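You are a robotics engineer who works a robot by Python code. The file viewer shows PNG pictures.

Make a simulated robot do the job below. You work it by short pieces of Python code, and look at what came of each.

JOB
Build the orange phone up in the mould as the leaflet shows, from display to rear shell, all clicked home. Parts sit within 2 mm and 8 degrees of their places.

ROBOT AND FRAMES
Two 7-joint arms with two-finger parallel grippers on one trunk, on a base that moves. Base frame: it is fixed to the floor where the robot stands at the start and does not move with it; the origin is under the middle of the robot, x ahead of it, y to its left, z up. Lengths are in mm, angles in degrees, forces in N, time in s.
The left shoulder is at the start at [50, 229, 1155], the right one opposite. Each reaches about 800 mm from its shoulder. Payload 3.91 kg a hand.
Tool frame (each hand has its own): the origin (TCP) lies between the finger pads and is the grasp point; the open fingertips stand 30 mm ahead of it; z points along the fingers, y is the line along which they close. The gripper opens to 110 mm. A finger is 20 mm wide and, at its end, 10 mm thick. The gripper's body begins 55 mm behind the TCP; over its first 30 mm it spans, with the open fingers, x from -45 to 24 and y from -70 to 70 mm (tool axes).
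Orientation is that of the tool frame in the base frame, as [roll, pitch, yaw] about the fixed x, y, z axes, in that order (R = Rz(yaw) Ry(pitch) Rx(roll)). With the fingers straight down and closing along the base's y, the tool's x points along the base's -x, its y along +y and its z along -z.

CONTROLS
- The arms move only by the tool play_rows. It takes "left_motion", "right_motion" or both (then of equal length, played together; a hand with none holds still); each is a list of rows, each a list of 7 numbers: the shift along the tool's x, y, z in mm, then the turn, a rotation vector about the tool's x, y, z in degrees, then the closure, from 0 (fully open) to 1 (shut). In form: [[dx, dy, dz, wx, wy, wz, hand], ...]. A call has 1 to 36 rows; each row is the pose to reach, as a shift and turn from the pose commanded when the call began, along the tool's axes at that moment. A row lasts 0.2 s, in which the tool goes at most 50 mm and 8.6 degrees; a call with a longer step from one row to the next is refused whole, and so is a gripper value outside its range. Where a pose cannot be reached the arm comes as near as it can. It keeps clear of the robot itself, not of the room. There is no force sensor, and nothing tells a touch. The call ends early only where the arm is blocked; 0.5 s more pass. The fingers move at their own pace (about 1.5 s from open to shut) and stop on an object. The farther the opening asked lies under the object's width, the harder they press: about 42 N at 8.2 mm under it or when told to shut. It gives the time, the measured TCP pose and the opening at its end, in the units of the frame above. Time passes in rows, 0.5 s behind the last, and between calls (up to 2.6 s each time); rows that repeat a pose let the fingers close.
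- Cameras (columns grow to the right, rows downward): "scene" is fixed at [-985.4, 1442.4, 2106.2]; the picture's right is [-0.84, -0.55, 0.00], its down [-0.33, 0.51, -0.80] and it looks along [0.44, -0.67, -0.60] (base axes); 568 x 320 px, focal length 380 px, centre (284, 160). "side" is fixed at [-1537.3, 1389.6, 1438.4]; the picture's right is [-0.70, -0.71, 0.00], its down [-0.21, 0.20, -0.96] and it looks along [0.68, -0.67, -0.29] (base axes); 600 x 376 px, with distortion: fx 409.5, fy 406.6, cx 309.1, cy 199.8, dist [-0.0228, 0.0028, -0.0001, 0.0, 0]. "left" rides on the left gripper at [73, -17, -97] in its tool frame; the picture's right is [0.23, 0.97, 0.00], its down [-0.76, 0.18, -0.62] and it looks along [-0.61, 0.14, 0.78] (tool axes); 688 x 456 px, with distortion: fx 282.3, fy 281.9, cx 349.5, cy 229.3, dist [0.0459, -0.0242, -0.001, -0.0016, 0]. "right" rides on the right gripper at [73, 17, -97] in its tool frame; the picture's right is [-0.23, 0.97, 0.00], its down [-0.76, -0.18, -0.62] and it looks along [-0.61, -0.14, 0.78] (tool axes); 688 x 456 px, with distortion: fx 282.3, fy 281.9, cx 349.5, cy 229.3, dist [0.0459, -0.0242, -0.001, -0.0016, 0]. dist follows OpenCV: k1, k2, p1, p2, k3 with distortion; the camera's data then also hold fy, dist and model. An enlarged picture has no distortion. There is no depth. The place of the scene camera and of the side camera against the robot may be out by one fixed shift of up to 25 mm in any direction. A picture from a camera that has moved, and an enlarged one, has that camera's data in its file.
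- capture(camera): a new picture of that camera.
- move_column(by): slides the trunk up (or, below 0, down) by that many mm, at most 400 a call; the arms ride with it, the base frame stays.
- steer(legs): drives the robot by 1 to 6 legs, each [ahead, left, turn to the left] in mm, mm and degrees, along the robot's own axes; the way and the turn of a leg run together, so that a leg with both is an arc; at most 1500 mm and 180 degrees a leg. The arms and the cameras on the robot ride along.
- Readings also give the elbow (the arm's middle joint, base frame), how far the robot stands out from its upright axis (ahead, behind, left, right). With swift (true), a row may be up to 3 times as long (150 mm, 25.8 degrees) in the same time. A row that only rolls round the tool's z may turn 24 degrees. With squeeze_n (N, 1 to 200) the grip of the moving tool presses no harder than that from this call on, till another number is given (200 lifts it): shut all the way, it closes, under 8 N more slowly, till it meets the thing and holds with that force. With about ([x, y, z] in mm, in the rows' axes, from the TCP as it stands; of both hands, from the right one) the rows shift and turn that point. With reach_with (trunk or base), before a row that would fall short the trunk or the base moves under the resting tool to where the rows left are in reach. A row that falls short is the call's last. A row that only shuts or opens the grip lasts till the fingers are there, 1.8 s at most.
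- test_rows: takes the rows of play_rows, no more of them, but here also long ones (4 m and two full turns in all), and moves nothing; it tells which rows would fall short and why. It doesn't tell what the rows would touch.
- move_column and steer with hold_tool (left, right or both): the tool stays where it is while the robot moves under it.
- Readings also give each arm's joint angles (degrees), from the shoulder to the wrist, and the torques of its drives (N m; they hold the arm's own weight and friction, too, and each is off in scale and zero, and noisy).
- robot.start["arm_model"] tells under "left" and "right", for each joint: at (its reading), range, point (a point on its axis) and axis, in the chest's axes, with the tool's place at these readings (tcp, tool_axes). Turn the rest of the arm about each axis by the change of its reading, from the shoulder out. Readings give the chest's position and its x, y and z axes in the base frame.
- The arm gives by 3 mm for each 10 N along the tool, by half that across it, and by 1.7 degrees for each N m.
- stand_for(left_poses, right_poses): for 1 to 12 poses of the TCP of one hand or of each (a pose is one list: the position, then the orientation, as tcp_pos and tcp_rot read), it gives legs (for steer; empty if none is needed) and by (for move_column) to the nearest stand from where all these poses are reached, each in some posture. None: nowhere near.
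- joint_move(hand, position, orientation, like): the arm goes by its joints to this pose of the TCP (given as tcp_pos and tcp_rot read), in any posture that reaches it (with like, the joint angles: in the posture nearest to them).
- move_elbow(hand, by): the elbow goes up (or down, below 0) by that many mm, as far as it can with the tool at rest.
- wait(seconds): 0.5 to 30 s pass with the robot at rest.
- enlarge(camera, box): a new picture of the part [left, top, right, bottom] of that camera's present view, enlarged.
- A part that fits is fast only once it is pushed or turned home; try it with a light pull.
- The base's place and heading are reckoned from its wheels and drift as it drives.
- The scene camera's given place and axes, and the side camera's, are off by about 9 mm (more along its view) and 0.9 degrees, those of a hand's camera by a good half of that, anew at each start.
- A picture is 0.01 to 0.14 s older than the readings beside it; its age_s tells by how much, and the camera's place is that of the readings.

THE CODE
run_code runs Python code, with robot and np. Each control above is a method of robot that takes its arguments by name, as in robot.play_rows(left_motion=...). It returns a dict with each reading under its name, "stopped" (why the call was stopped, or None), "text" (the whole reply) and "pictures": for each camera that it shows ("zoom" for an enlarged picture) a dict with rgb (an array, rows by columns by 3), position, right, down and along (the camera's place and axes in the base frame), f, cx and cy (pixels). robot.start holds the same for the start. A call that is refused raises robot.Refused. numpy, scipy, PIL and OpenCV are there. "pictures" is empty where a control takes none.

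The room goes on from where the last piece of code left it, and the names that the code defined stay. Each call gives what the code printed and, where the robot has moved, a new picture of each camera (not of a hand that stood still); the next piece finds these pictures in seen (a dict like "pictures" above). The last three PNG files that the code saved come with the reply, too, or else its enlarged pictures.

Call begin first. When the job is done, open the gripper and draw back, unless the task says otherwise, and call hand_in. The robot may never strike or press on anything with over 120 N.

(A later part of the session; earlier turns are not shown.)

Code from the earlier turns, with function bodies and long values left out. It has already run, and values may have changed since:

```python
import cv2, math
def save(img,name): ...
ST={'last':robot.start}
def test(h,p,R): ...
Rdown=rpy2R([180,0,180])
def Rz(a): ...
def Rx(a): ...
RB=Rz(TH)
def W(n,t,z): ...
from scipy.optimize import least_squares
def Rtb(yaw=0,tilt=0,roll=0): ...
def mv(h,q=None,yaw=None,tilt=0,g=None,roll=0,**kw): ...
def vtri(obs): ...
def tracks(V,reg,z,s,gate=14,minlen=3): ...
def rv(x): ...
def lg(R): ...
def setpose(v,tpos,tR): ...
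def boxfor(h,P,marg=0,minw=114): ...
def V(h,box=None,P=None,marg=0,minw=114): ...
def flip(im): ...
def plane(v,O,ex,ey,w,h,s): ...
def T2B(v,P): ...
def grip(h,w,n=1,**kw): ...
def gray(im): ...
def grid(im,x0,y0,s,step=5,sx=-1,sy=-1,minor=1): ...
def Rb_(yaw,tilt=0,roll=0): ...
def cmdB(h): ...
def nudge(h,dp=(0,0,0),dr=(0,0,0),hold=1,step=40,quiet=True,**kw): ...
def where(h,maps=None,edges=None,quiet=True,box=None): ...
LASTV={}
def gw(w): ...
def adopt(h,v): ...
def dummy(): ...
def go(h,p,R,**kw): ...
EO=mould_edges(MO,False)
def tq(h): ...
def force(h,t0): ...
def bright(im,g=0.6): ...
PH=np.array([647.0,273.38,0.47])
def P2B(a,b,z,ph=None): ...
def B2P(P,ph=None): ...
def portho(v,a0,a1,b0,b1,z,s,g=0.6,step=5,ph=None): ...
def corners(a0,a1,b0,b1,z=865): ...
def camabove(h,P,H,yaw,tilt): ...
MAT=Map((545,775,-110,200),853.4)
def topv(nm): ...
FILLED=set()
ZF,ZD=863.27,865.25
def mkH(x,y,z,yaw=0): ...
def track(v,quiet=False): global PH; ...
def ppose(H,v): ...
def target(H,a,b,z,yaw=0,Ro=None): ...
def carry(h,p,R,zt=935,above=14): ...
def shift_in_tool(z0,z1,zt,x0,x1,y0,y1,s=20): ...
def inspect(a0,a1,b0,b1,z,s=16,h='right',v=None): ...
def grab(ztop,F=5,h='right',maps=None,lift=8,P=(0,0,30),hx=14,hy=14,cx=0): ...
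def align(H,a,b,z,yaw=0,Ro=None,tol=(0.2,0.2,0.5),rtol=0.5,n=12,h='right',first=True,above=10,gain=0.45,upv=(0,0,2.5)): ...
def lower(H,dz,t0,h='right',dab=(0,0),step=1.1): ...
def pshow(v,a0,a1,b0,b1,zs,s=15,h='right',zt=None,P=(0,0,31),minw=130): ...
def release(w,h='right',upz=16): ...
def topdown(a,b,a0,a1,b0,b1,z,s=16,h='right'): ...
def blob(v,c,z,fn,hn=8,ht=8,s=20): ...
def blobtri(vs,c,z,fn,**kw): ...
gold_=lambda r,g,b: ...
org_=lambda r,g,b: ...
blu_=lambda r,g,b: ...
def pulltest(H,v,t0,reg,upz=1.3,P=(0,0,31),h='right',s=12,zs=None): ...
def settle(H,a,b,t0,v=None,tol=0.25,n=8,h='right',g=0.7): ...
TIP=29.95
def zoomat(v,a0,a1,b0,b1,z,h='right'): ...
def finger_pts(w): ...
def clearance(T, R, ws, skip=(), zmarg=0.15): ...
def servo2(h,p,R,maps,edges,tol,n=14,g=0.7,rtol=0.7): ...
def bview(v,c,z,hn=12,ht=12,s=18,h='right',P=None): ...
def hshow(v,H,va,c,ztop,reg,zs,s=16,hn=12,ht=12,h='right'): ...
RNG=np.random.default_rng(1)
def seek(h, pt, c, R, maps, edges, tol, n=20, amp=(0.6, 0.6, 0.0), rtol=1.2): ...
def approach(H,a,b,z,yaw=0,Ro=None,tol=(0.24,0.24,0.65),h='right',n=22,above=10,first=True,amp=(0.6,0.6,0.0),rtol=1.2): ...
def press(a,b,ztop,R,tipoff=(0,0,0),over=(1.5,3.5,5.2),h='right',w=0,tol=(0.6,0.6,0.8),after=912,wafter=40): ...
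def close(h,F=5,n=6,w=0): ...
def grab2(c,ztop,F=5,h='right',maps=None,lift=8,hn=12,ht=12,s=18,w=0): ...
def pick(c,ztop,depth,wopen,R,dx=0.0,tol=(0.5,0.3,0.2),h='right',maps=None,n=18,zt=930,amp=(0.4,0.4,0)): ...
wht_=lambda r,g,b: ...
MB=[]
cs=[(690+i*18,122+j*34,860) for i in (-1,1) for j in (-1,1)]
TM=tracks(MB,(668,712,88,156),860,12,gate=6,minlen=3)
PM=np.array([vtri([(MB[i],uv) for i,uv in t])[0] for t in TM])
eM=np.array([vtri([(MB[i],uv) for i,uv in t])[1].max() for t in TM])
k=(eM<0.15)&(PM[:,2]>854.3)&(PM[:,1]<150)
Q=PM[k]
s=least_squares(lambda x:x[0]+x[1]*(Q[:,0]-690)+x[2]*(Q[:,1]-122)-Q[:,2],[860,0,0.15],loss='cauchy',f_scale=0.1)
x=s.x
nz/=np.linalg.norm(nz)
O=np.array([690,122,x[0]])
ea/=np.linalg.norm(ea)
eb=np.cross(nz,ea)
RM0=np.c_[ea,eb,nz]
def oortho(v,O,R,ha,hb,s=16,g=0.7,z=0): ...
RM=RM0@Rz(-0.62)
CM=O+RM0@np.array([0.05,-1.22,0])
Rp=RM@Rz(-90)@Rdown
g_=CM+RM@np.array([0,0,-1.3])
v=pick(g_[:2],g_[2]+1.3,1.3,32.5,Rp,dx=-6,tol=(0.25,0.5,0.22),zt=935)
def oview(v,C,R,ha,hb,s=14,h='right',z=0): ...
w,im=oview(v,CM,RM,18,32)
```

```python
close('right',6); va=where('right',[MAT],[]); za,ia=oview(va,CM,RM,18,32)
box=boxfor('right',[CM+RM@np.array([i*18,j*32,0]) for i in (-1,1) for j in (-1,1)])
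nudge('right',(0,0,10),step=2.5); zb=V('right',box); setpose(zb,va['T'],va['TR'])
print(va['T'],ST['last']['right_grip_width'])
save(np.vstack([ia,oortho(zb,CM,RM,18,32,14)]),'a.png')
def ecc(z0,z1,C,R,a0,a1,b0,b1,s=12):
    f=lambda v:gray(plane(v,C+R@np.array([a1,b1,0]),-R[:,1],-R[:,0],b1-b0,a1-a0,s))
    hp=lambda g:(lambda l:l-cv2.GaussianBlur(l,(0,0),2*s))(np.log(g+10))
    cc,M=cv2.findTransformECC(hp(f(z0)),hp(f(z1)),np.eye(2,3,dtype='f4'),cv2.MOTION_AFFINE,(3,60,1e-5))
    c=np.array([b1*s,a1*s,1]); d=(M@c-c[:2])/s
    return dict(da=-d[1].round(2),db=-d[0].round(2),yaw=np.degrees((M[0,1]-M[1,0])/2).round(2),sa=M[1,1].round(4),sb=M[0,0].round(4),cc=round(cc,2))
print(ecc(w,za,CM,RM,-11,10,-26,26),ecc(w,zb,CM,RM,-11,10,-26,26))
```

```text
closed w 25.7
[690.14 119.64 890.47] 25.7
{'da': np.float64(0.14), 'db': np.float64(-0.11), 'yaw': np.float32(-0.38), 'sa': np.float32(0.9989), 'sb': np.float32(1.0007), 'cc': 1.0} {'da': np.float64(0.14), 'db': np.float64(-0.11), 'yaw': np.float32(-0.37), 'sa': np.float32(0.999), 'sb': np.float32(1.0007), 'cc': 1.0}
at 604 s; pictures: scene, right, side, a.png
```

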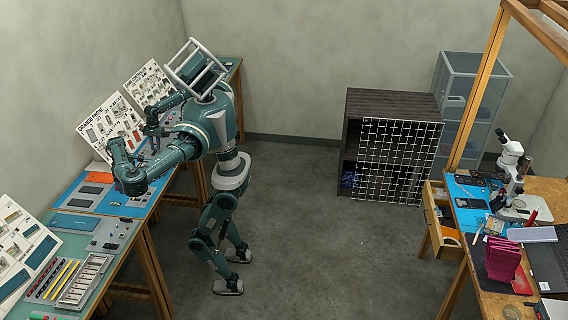

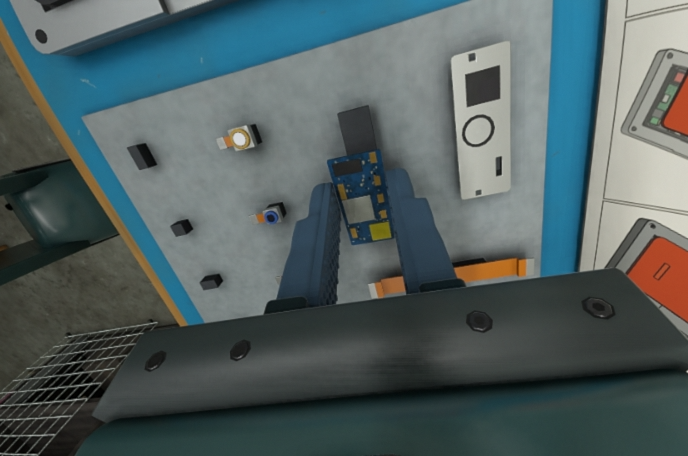

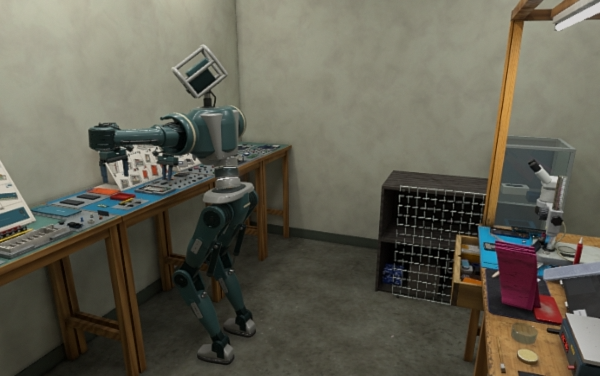

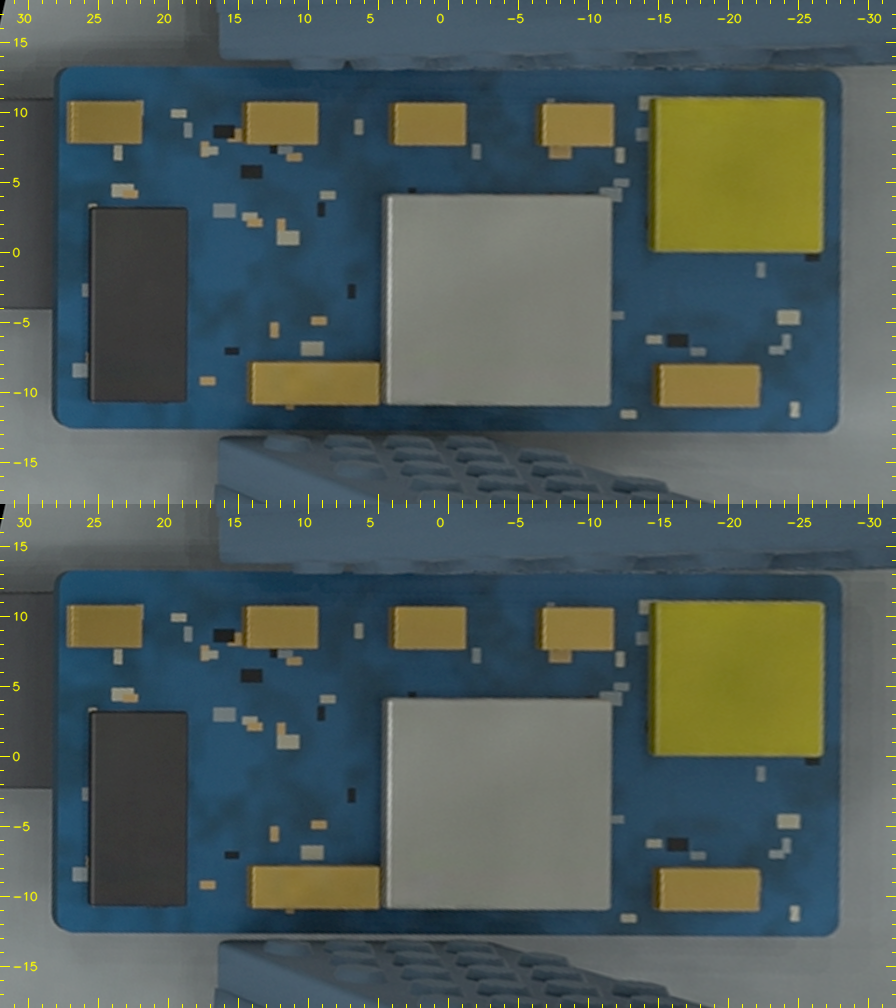

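```python
def heldR(v,c,Ro): return (np.array(c)-v['T'])@v['TR'], v['TR'].T@Ro
HMB=heldR(va,CM+RM@np.array([0.14,-0.11,-1.0]),RM@Rz(-0.38)); print(HMB[0])
def seek(h,pt,c,R,maps,edges,tol,n=20,amp=(0.6,0.6,0.0),rtol=1.2,extra=None):
    D=[];E=[];log=[]
    for i in range(n+1):
        v=where(h,maps,edges); got=v['T']+v['TR']@pt; e=c-got; er=lg(R@v['TR'].T); log.append(np.round(np.r_[e,er[2]],2))
        ok=bool(v['ok'] and (abs(e)<tol).all() and (abs(er)<rtol).all() and (extra is None or extra(e,er)))
        if ok or i==n or not v['ok']: break
        pc,Rc=cmdB(h); D.append(pc+Rc@pt-got); E.append(lg(Rc@v['TR'].T))
        d=np.mean(D[-6:],0); Rn=rv(np.mean(E[-6:],0))@rv(RNG.uniform(-1,1,3)*amp*(i>=1))@R
        r=go(h,c+d-Rn@pt,Rn,hold=1,quiet=True)
        if r['stopped']: break
    if not ok: print('  not within tol',np.array(log).T)
    return v,ok,i
def approach(H,a,b,z,yaw=0,Ro=None,tol=(0.24,0.24,0.65),h='right',n=22,above=10,first=True,amp=(0.6,0.6,0.0),rtol=1.2,extra=None):
    p,R=target(H,a,b,z,yaw,Ro)
    if first:
        carry(h,p,R,above=above)
        v=where(h,[MAT],EO); track(v); adopt(h,v); p,R=target(H,a,b,z,yaw,Ro)
        go(h,p+[0,0,1.0],R,step=4,hold=1,quiet=True)
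    v,ok,i=seek(h,H[0],P2B(a,b,z),R,[MAT],EO,np.array(tol),n,amp,np.array(rtol),extra)
    track(v,True); print('  aligned' if ok else '  NOT aligned',i,*ppose(H,v),'PH',PH)
    return v,ok
FILLED.add('main')
v,ok=approach(HMB,48.75,0.1,867.9,Ro=Rx(3.5),tol=(0.25,0.35,0.55),amp=(0.4,0.6,0.15),extra=lambda e,er:abs(e[0])+abs(er[2])*0.49<0.28); t0=tq('right')
def mshow(v,H,reg,zs,s=13,h='right',ha=18,hb=32):
    w=V(h,P=corners(*reg)); setpose(w,v['T'],v['TR']); save(np.vstack([portho(w,*reg,q,s) for q in zs]),'a.png'); return w
if ok:
    v=lower(HMB,ppose(HMB,v)[0][2]-866.1,t0); track(v); print(ppose(HMB,v))
w=mshow(v,HMB,(30,68,-38,38),[ZD])
```

```text
[-5.82  0.14 29.87]
  frame [647.   273.96   0.54] n 73 med 0.032
  aligned 5 [ 48.82   0.26 868.03] [ 3.55  0.1  -0.14] PH [647.02 273.99   0.56]
  lowered [ 49.08  -0.04 865.84] [ 3.57  0.12 -0.19] F [-0.01 -0.82  0.97]
  frame [647.03 273.95   0.55] n 80 med 0.034
(array([ 49.07,   0.  , 865.84]), array([ 3.57,  0.12, -0.18]))
at 612 s; pictures: scene, right, side, a.png
```

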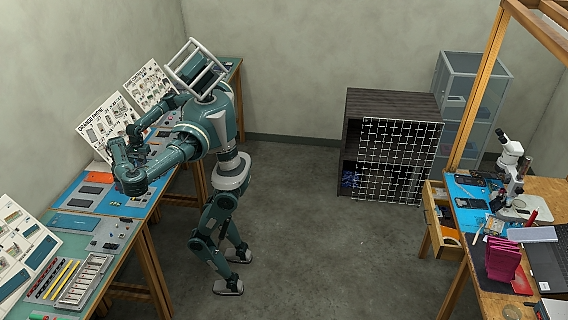

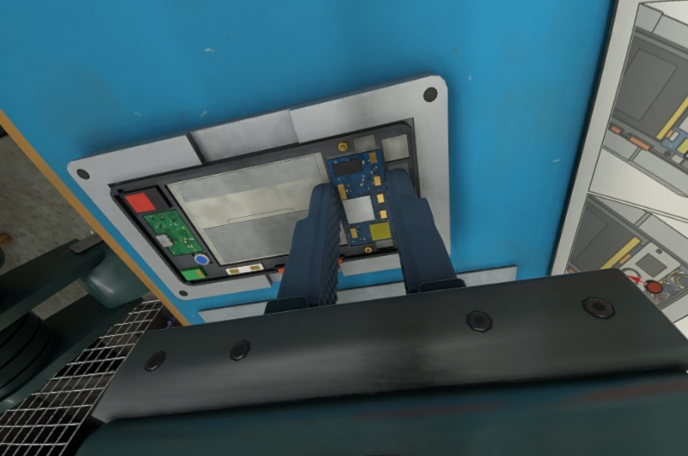

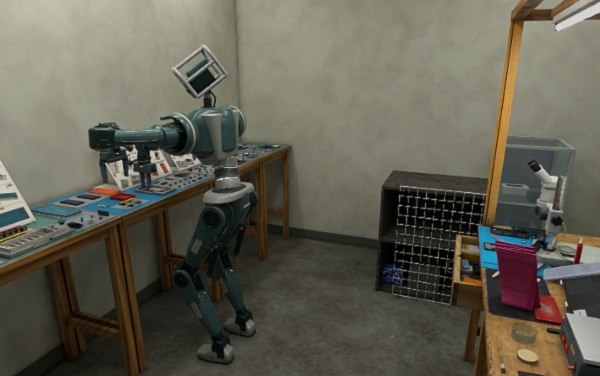

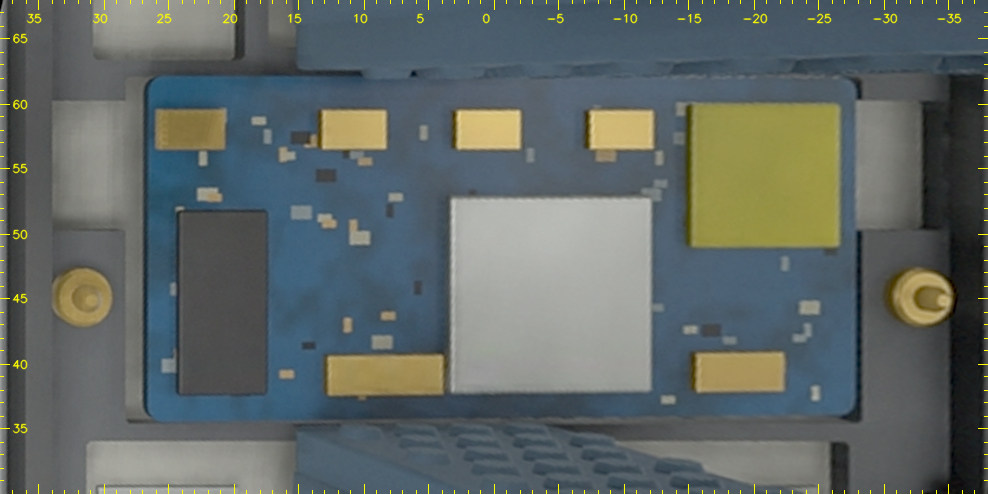

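```python
for i in range(6):
    e=ppose(HMB,v); ea=e[0][0]-48.75; hi=ea-e[1][2]*0.49
    if abs(hi)<0.25 and abs(ea)<0.28 and -0.5<e[0][1]<0.28: break
    v=lower(HMB,0,t0,dab=(-0.8*ea,-0.5*e[0][1])); track(v,True); print(ppose(HMB,v))
u=V('right',box); setpose(u,va['T'],va['TR']); print(ecc(zb,u,CM,RM,-11,10,-26,26))
w=mshow(v,HMB,(30,68,-38,38),[867.5])
```

```text
lowered [ 48.01   0.04 865.89] [ 3.62  0.1  -0.16] F [-0.19 -0.65  1.43]
(array([ 48.33,   0.08, 865.89]), array([ 3.62,  0.1 , -0.1 ]))
  lowered [ 48.78   0.28 865.97] [ 3.57  0.11 -0.1 ] F [-0.05 -0.81  0.7 ]
(array([ 48.69,   0.2 , 865.97]), array([ 3.57,  0.11, -0.13]))
{'da': np.float64(-0.01), 'db': np.float64(-0.03), 'yaw': np.float32(-0.01), 'sa': np.float32(0.9987), 'sb': np.float32(0.9999), 'cc': 0.95}
at 613 s; pictures: scene, side, a.png
```

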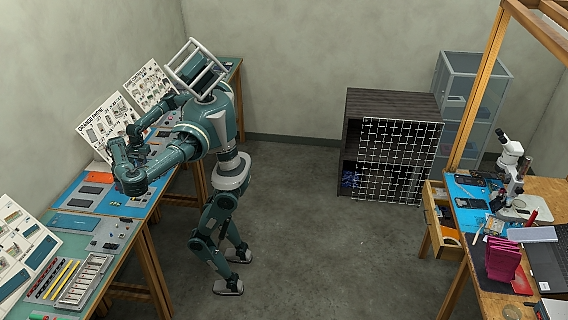

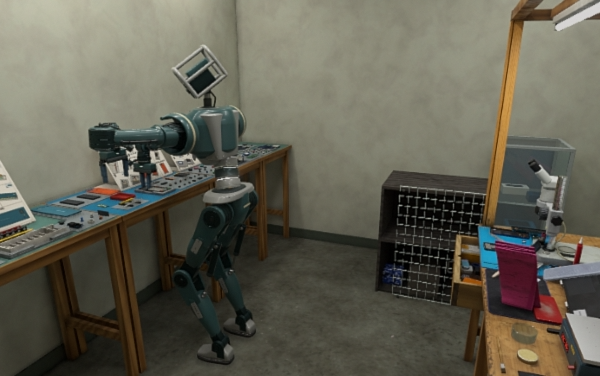

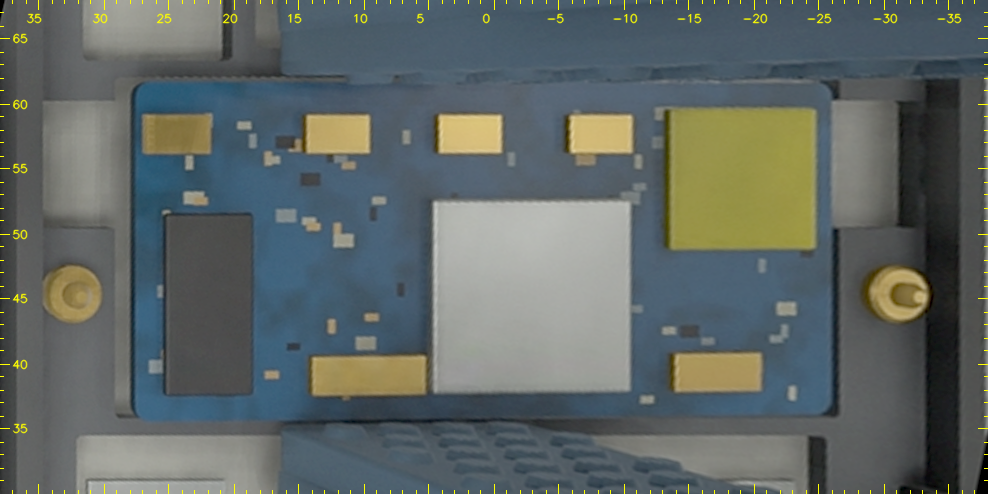

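```python
release(30,upz=14)
v=where('right',[MAT],EO); track(v); adopt('right',v); grip('right',50,1)
v=where('right',[MAT],EO); w=mshow(v,HMB,(30,68,-38,38),[864.3])
def seat_ecc(w,ref,Cref,Rref,a,b,z,reg):
    # compare a part seen in the phone with its reference picture
    u=dict(w); Rp_=Rz(PH[2]); M=Rref@Rp_.T; u['R']=w['R']@M.T; u['pos']=Cref+M@(w['pos']-P2B(a,b,z))
    return ecc(ref,u,Cref,Rref,*reg)
print(seat_ecc(w,MB[0],CM,RM,48.75,0,864.3,(-11,10,-26,26)))
```

```text
frame [647.47 273.98   0.48] n 90 med 0.034
{'da': np.float64(0.01), 'db': np.float64(0.18), 'yaw': np.float32(-0.14), 'sa': np.float32(0.9994), 'sb': np.float32(1.007), 'cc': 0.95}
at 616 s; pictures: scene, right, side, a.png
```

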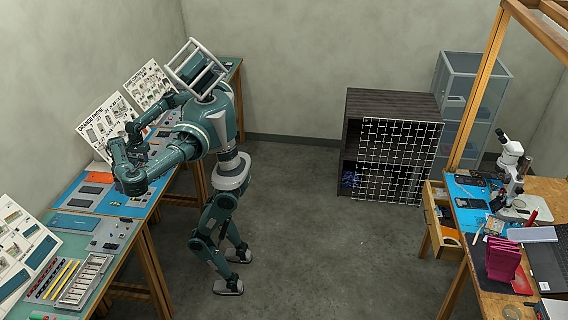

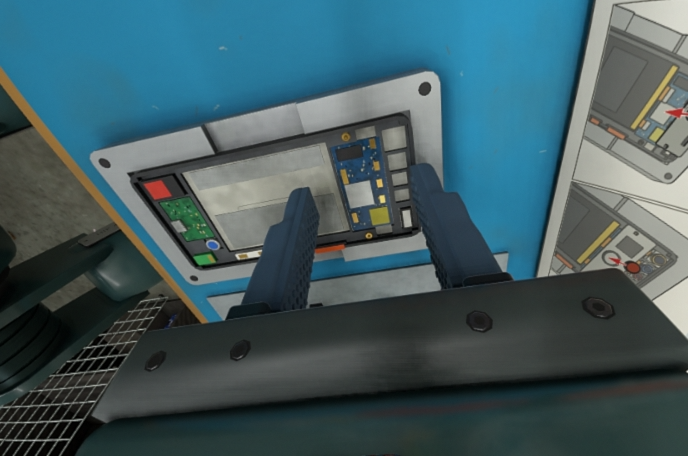

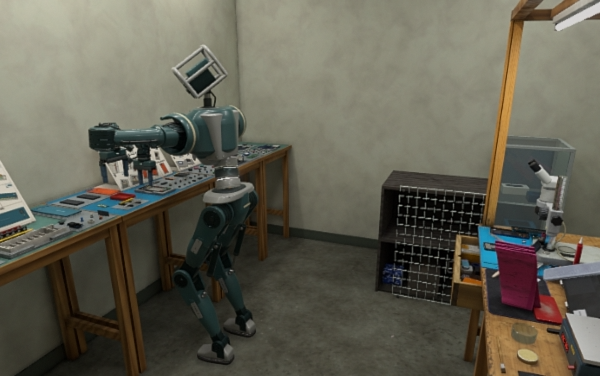

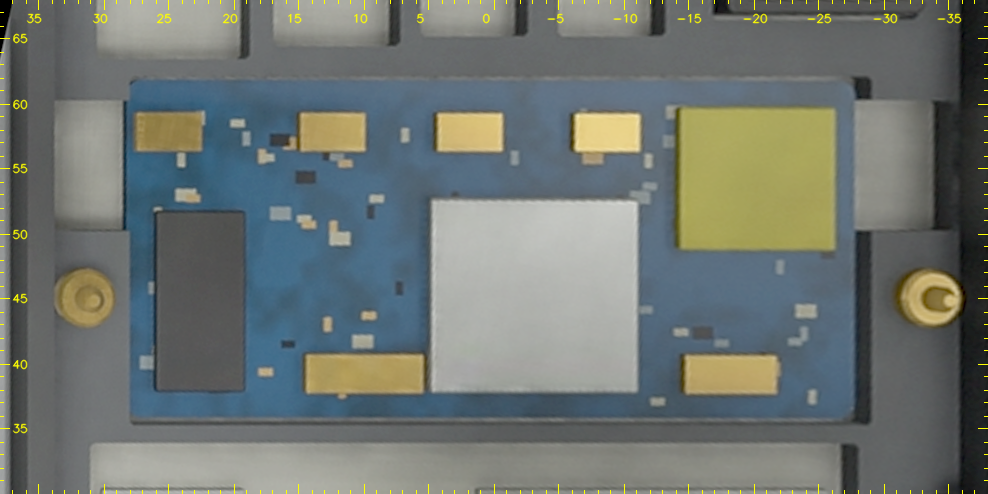

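```python
v=press(48.75,-1.0,865.15,Rb_(PH[2]-90),after=910,wafter=50,over=(1.5,3.5,5.6))
w=mshow(v,HMB,(30,68,-38,38),[864.3]); print(seat_ecc(w,MB[0],CM,RM,48.75,0,864.3,(-11,10,-26,26)))
```

```text
press 1.5 [ 48.45  -1.04 865.29] F [-0.01 -0.48  4.07]
  press 3.5 [ 48.45  -0.99 865.23] F [-0.56 -1.46  8.45]
  press 5.6 [ 48.46  -0.98 865.18] F [-0.89 -2.39 12.28]
  frame [647.47 274.07   0.46] n 101 med 0.039
{'da': np.float64(-0.14), 'db': np.float64(0.22), 'yaw': np.float32(-0.12), 'sa': np.float32(0.9994), 'sb': np.float32(1.008), 'cc': 0.94}
at 626 s; pictures: scene, right, side, a.png
```

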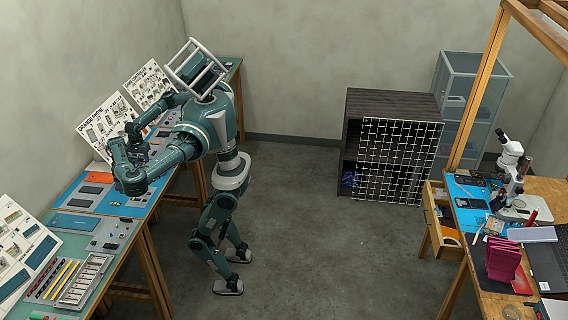

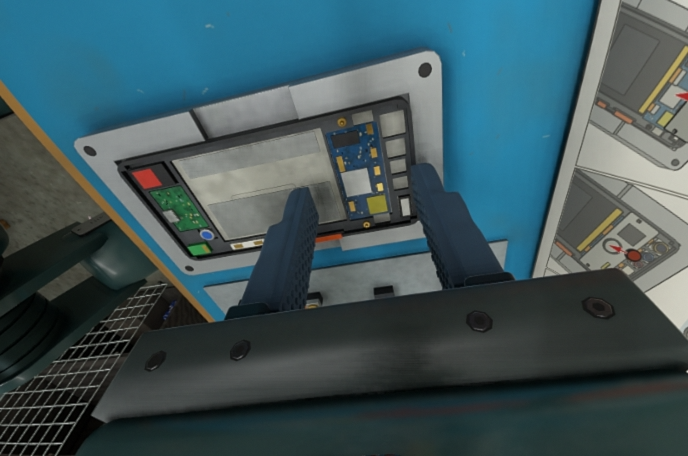

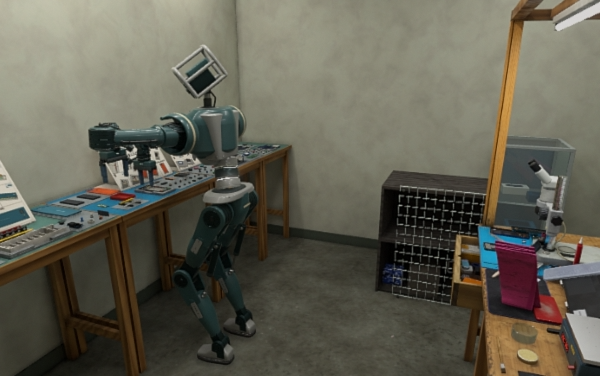

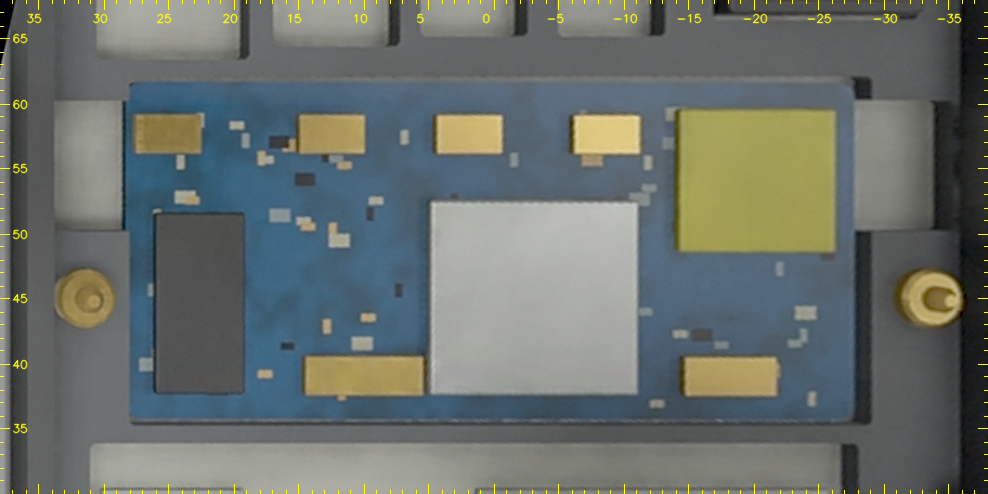

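```python
mv('right',(690,270,935),-90,quiet=True); mv('right',(690,270,935),0,quiet=True)
im=topdown(45,0,32,66,-35,35,864.6,15); save(im,'a.png'); v=LASTV['right']
w=zoomat(v,32,66,-35,35,864.3); print(seat_ecc(w,MB[0],CM,RM,48.75,0,864.3,(-11,10,-26,26)))
```

```text
frame [647.36 273.91   0.43] n 54 med 0.026
{'da': np.float64(-0.05), 'db': np.float64(0.5), 'yaw': np.float32(-0.09), 'sa': np.float32(1.0031), 'sb': np.float32(1.0018), 'cc': 0.96}
at 631 s; pictures: scene, right, side, a.png
```

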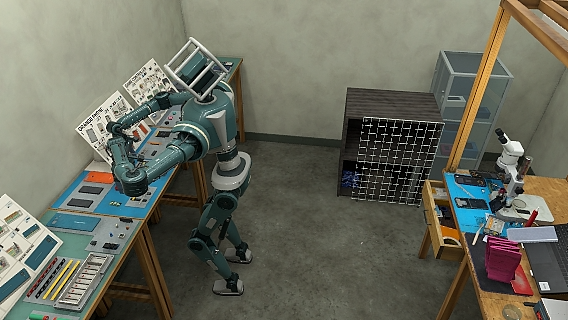

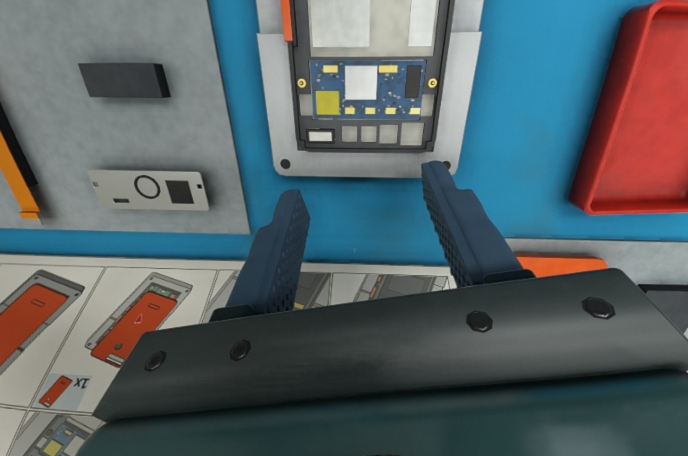

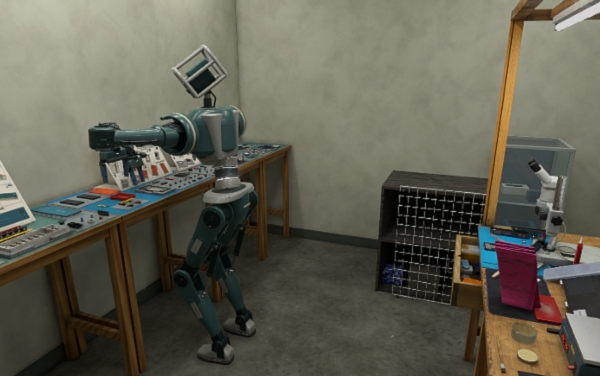

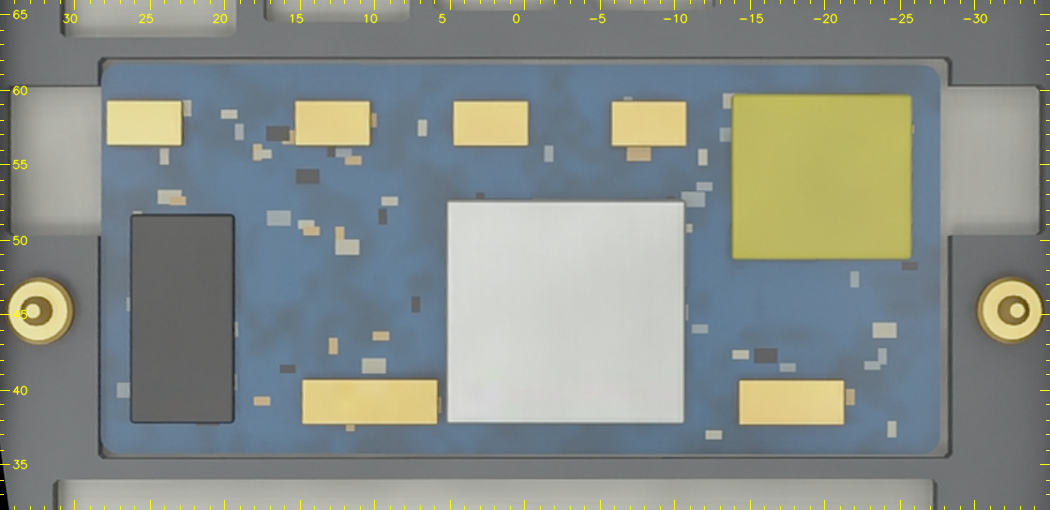

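```python
wt=w
mv('right',(660,273,925),13,15,g=gw(80),hold=1,quiet=True)
v=where('right',[MAT],EO); track(v); adopt('right',v); wo=zoomat(v,32,66,-35,35,864.3)
def marks(vs,z=864.3):
    c=P2B(48.75,0,0); T=tracks(vs,(c[0]-13,c[0]+13,c[1]-28,c[1]+28),z,14,gate=2,minlen=2)
    o=[vtri([(vs[i],uv) for i,uv in t]) for t in T]; P=np.array([B2P(p) for p,e in o if e.max()<0.08]); return P[np.argsort(P[:,1])]
print(marks([wt,wo]).T)
save(portho(wo,32,66,-35,35,864.3,15),'a.png')
```

```text
frame [647.48 273.91   0.39] n 91 med 0.035
[[ 56.66  43.89  42.36  41.52  41.52  46.63  40.37  42.24  56.95  57.66  56.08  36.88  57.16  53.45  43.97  53.48  36.88  43.96  54.07  43.24  45.84  50.87
   58.85  54.93  55.01  50.27  51.96  41.3   40.37  41.97  57.39  58.02  52.49  52.47  43.48  52.47  43.48  50.12  49.44  50.88  50.5   57.57  43.45  49.95
   50.49  50.46  50.74  58.85  39.13  55.63  39.12  55.69  39.11  58.31  57.06  56.46  43.58  44.27  57.74  58.3   52.49  54.82]
 [-25.97 -23.95 -23.81 -22.93 -22.47 -21.97 -20.92 -13.68 -13.68 -13.53 -13.49 -13.22 -13.16 -12.6  -12.31 -12.21 -11.89 -11.68 -11.28 -10.98 -10.79  -8.95
   -5.96  -3.01  -1.58   3.13   4.7    5.99   6.05   6.65   6.87   6.87   8.37   9.06   9.64   9.73  10.3   11.85  11.91  12.36  12.37  12.74  12.82  13.21
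   13.59  13.95  14.46  15.01  16.87  17.18  17.55  17.66  18.21  19.07  19.07  19.09  19.24  19.26  19.63  19.79  22.48  24.09]
 [864.4  864.37 864.39 864.37 864.37 864.29 865.18 864.35 864.31 864.31 864.33 864.42 864.28 864.36 864.32 864.34 864.37 864.35 865.55 864.37 864.45 865.25
  865.13 865.3  864.22 865.37 865.24 865.23 865.22 865.37 864.3  864.4  864.28 864.3  864.34 864.31 864.33 864.34 864.3  864.37 864.3  865.31 864.39 864.31
  864.28 864.31 864.31 865.12 864.36 864.29 864.33 864.27 864.36 864.26 864.27 864.17 864.35 864.31 864.22 864.26 864.34 864.17]]
at 632 s; pictures: scene, right, side, a.png
```

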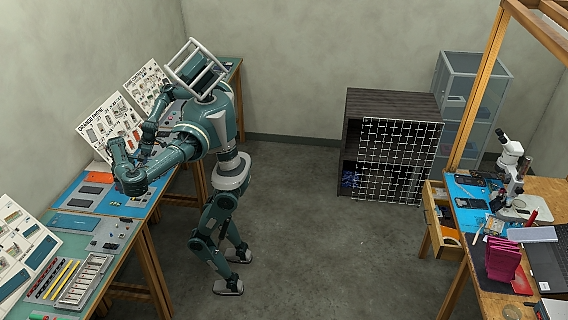

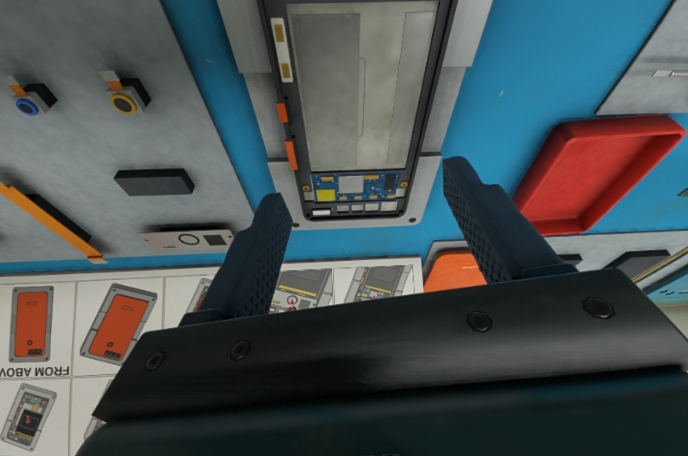

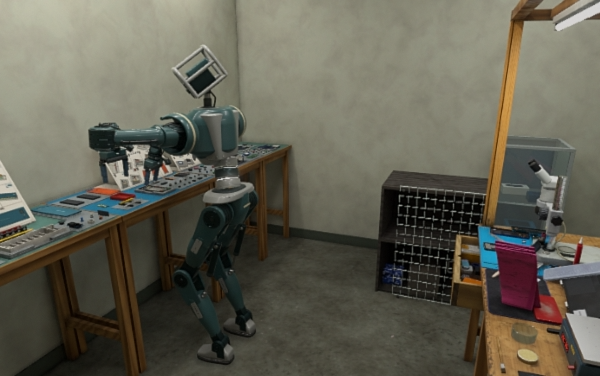

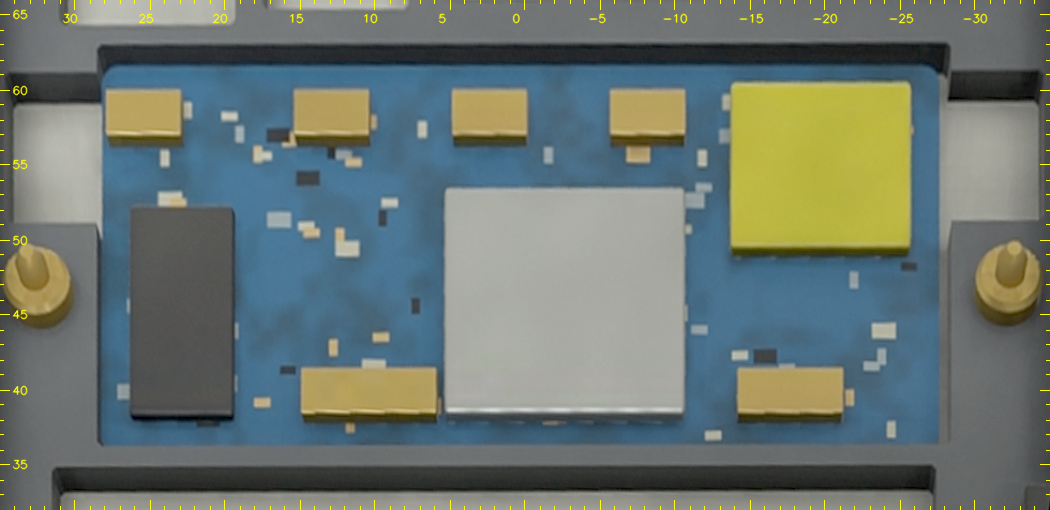

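```python
def mbcheck(v):
    w=zoomat(v,32,66,-35,35,864.3); im=plane(w,P2B(53,34,864.32),-Rz(PH[2])[:,1],-Rz(PH[2])[:,0],68,6,20); return w
def markpos(w):
    # pale mark at about (49.4,11.9) and one at (43.9,-23.9)
    out=[]
    for a,b in ((49.4,11.7),(43.9,-24.1)):
        r_=blob(w,P2B(a,b,0)[:2],864.32,lambda r,g,b:r>0.5*(r.max()+np.median(r)),hn=1.4,ht=1.6,s=30); out.append(B2P(r_[0])[:2])
    return np.array(out).ravel()
print(markpos(wo),markpos(wt))
v=press(48.75,0.0,865.3,Rb_(PH[2]),after=910,wafter=70,over=(2,5,7,9))
w=zoomat(v,32,66,-35,35,864.3); print(markpos(w)); save(portho(w,32,66,-35,35,864.3,15),'a.png')
```

```text
[ 49.63  11.97  43.92 -23.93] [ 49.63  12.02  43.88 -23.98]
  press 2.0 [ 49.19   0.56 865.25] F [ 0.25 -0.83  4.42]
  press 5.0 [ 49.04   0.76 865.07] F [-0.48 -2.49 11.62]
  press 7.0 [ 49.04   0.77 865.01] F [-1.09 -3.49 16.09]
  press 9.0 [ 49.07   0.79 864.96] F [-1.81 -4.72 20.69]
  frame [647.06 273.58   0.48] n 81 med 0.018
[ 49.86  11.69  44.23 -24.22]
at 645 s; pictures: scene, right, side, a.png
```

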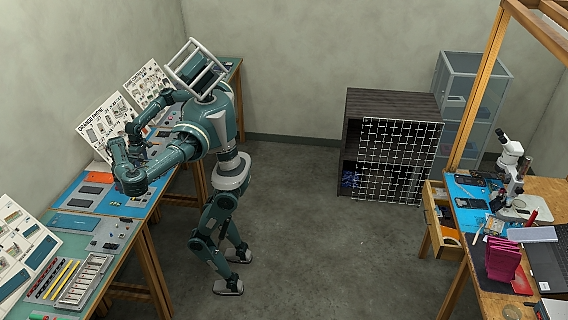

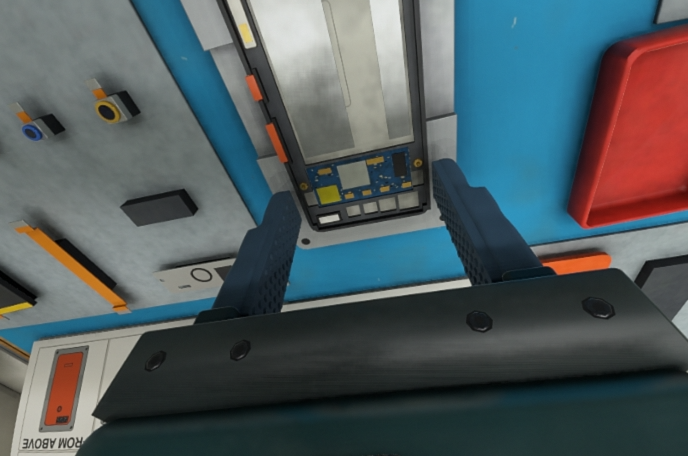

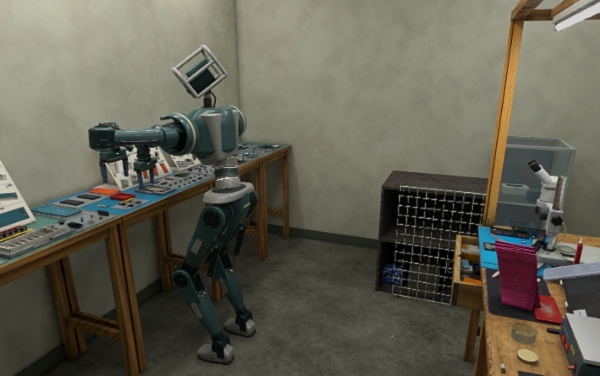

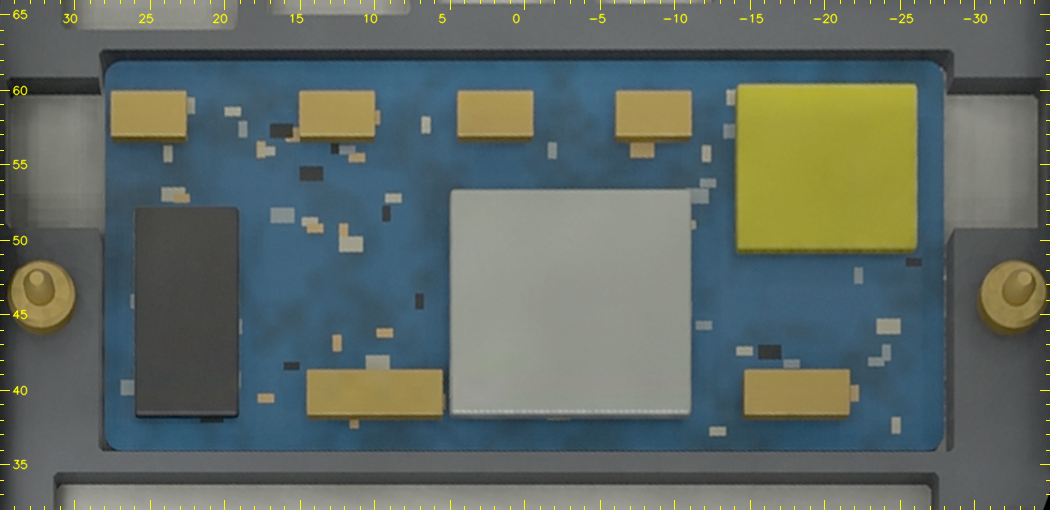

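```python
def drag(a,b,ztop,R,d,tipoff=(0,0,0),over=1.6,h='right',after=910,wafter=70,dist=2.0):
    pt=np.array([0,0,TIP])+tipoff; c=P2B(a,b,ztop+1.5); p=c-R@pt
    go(h,p+[0,0,6],R,g=1.0,hold=5,quiet=True,squeeze_n=10)
    v=where(h,[MAT],EO); adopt(h,v); go(h,p,R,step=3,hold=1,quiet=True); t0=tq(h)
    nudge(h,(0,0,-1.5-over),step=1.2); nudge(h,np.r_[d,0]*dist,step=0.7)
    v=where(h,[MAT],EO); print('  dragged',B2P(T2B(v,pt)),'F',force(h,t0))
    nudge(h,(0,0,over+2.5),step=5); nudge(h,(0,0,after-cmdB(h)[0][2]),step=8); grip(h,wafter,2)
    v=where(h,[MAT],EO); track(v); adopt(h,v); return v
for d in ((-1,1),(1,-1)):
    v=drag(48.75-d[0]*.7,-d[1]*.7,865.3,Rb_(PH[2]),np.array(d,float),dist=1.7); print(markpos(zoomat(v,32,66,-35,35,864.3)))
dummy()
```

```text
dragged [ 48.45   0.64 865.24] F [ 1.23 -1.38  4.68]
  frame [646.64 273.82   0.5 ] n 81 med 0.024
[ 49.43  12.02  43.71 -23.92]
  dragged [ 48.96  -0.17 865.18] F [-1.85  0.49  4.32]
  frame [647.4  273.43   0.47] n 81 med 0.022
[ 49.75  11.49  44.07 -24.45]
at 665 s; pictures: scene, side
```

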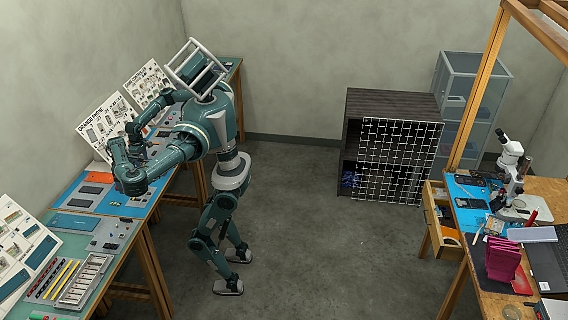

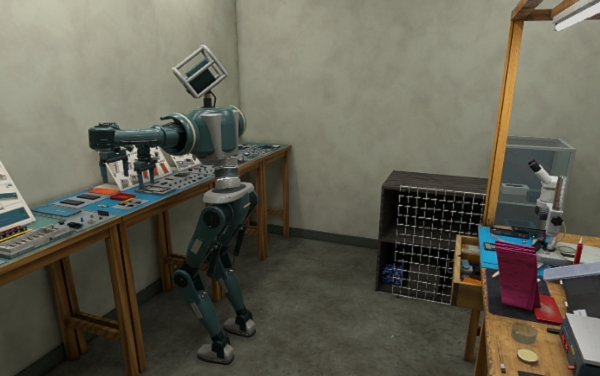

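```python
for b in (-16.0,16.0):
    v=press(48.75,b,865.2,Rb_(PH[2]),after=910,wafter=70,over=(2.5,6.5),tol=(0.8,0.6,0.9))
    print(markpos(zoomat(v,32,66,-35,35,864.3)))
dummy()
```

```text
press 2.5 [ 49.1  -15.81 865.11] F [-0.45 -0.62  3.86]
  press 6.5 [ 49.12 -15.78 865.05] F [-2.58 -3.36 14.33]
  frame [647.41 273.48   0.43] n 75 med 0.023
[ 49.71  11.5   44.04 -24.42]
  press 2.5 [ 48.81  16.3  865.08] F [-0.31 -0.75  4.72]
  press 6.5 [ 48.83  16.33 864.97] F [-1.31 -2.64 13.04]
  frame [647.42 273.47   0.53] n 83 med 0.010
[ 49.64  11.56  43.94 -24.39]
at 687 s; pictures: scene, right, side
```

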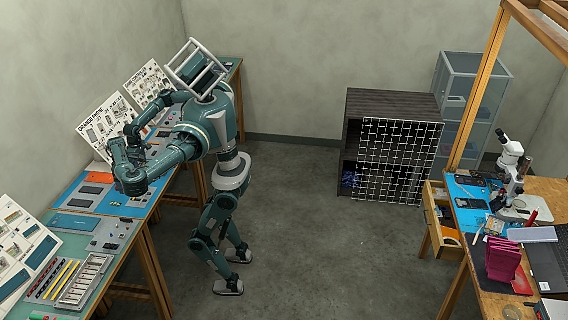

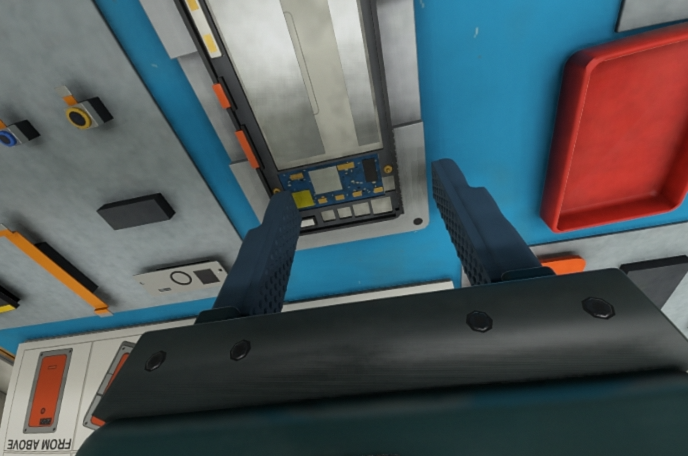

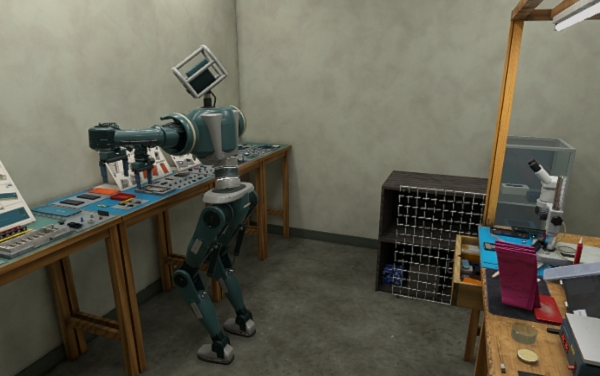

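```python
v=press(48.75,0,865.3,Rb_(PH[2]),after=910,wafter=70,over=(3,7,10,12.5),tol=(0.8,0.8,0.9))
print(markpos(zoomat(v,32,66,-35,35,864.3)))
dummy()
```

```text
press 3.0 [ 49.61   0.74 865.23] F [-0.25 -1.24  7.07]
  press 7.0 [ 49.25   0.54 865.08] F [ 1.27 -2.19 15.83]
  press 10.0 [ 49.26   0.55 864.98] F [ 0.27 -3.66 22.7 ]
  press 12.5 [ 49.26   0.58 864.91] F [-2.66 -5.47 27.08]
  frame [646.67 273.76   0.5 ] n 80 med 0.025
[ 49.74  11.63  44.17 -24.32]
at 703 s; pictures: scene, right, side
```

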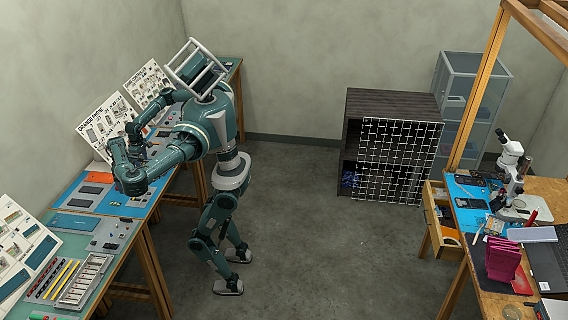

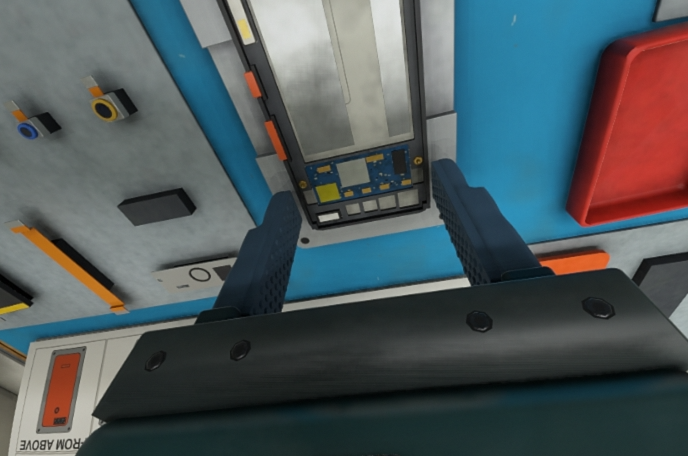

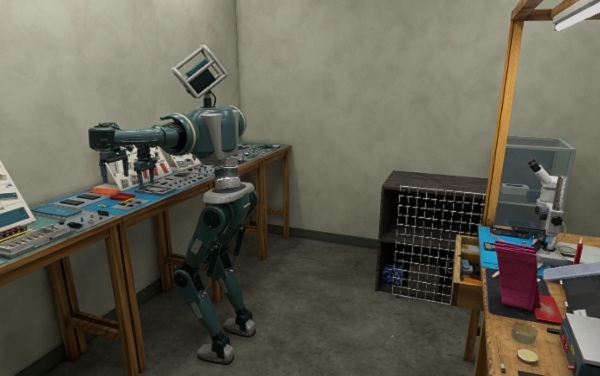

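```python
for d in ((-1,1),):
    v=drag(48.75-d[0]*.7,-d[1]*.7,865.3,Rb_(PH[2]),np.array(d,float),dist=2.0); print(markpos(zoomat(v,32,66,-35,35,864.3)))
dummy()
```

```text
dragged [ 49.37   0.28 865.23] F [ 1.08 -4.26  5.69]
  frame [646.65 274.16   0.49] n 81 med 0.019
[ 49.47  12.01  43.74 -23.91]
at 713 s; pictures: scene, side
```

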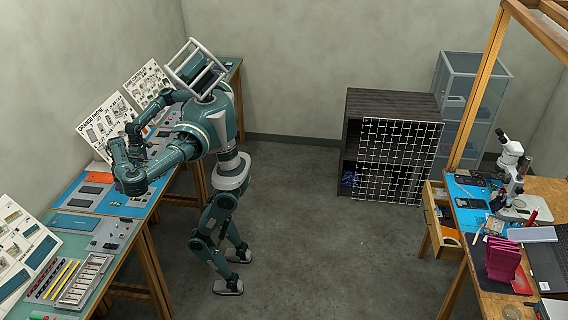

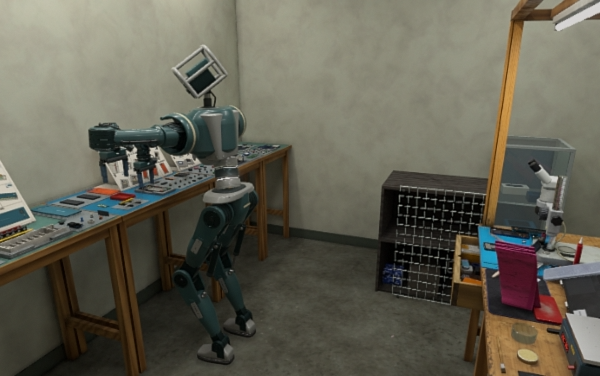

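```python
def partpos(v,nm):
    a,b,z,fn,hn,ht={'ear':(70.25,-24,866.85,lambda r,g,b:r>0.5*(np.percentile(r,90)+np.percentile(r,10)),3.3,7),
     'spk':(-65.3,25.5,867.9,org_,6.5,6),'jack':(-62.1,-28,868.0,lambda r,g,b:(r>g)&(r>1.5*b),2,3.8),
     'mot':(-56.2,-18.5,866.5,lambda r,g,b:(b>1.8*r)&(b>40),4,4)}[nm]
    w=zoomat(v,a-8,a+8,b-10,b+10,z); r_=blob(w,P2B(a,b,0)[:2],z,fn,hn=hn,ht=ht); return np.r_[B2P(r_[0])[:2],r_[1]]
def dragtest(nm,a,b,ztop,R,ds,tipoff=(0,0,0)):
    for d in ds:
        d=np.array(d,float); v=drag(a-0.8*d[0],b-0.8*d[1],ztop,R,d,tipoff=tipoff,wafter=40,dist=1.8,over=1.3); print(nm,d,partpos(v,nm))
dragtest('ear',62.5,-19.5,866.8,Rb_(PH[2]),((-1,1),(1,-1)))
mv('right',(650,290,925),0,quiet=True); mv('right',(590,295,920),0,quiet=True)
dragtest('spk',-59,21,867.8,Rb_(PH[2]),((1,-1),(-1,1)))
dummy()
```

```text
dragged [ 62.03 -19.1  866.73] F [ 1.72 -1.02  1.95]
  frame [646.63 274.23   0.43] n 58 med 0.019
ear [-1.  1.] [ 70.26 -24.    53.16]
  dragged [ 62.68 -19.42 866.83] F [-1.45  1.61  1.73]
  frame [647.4  273.49   0.4 ] n 58 med 0.018
ear [ 1. -1.] [ 70.27 -23.99  53.19]
  dragged [-58.84  20.4  867.81] F [-1.51  1.96  2.58]
  frame [647.64 273.46   0.39] n 56 med 0.025
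spk [ 1. -1.] [-65.13  25.42 110.06]
  dragged [-59.2   21.45 867.81] F [ 1.57 -1.48  2.2 ]
  frame [646.81 274.26   0.44] n 57 med 0.037
spk [-1.  1.] [-65.15  25.45 109.73]
at 749 s; pictures: scene, right, side
```

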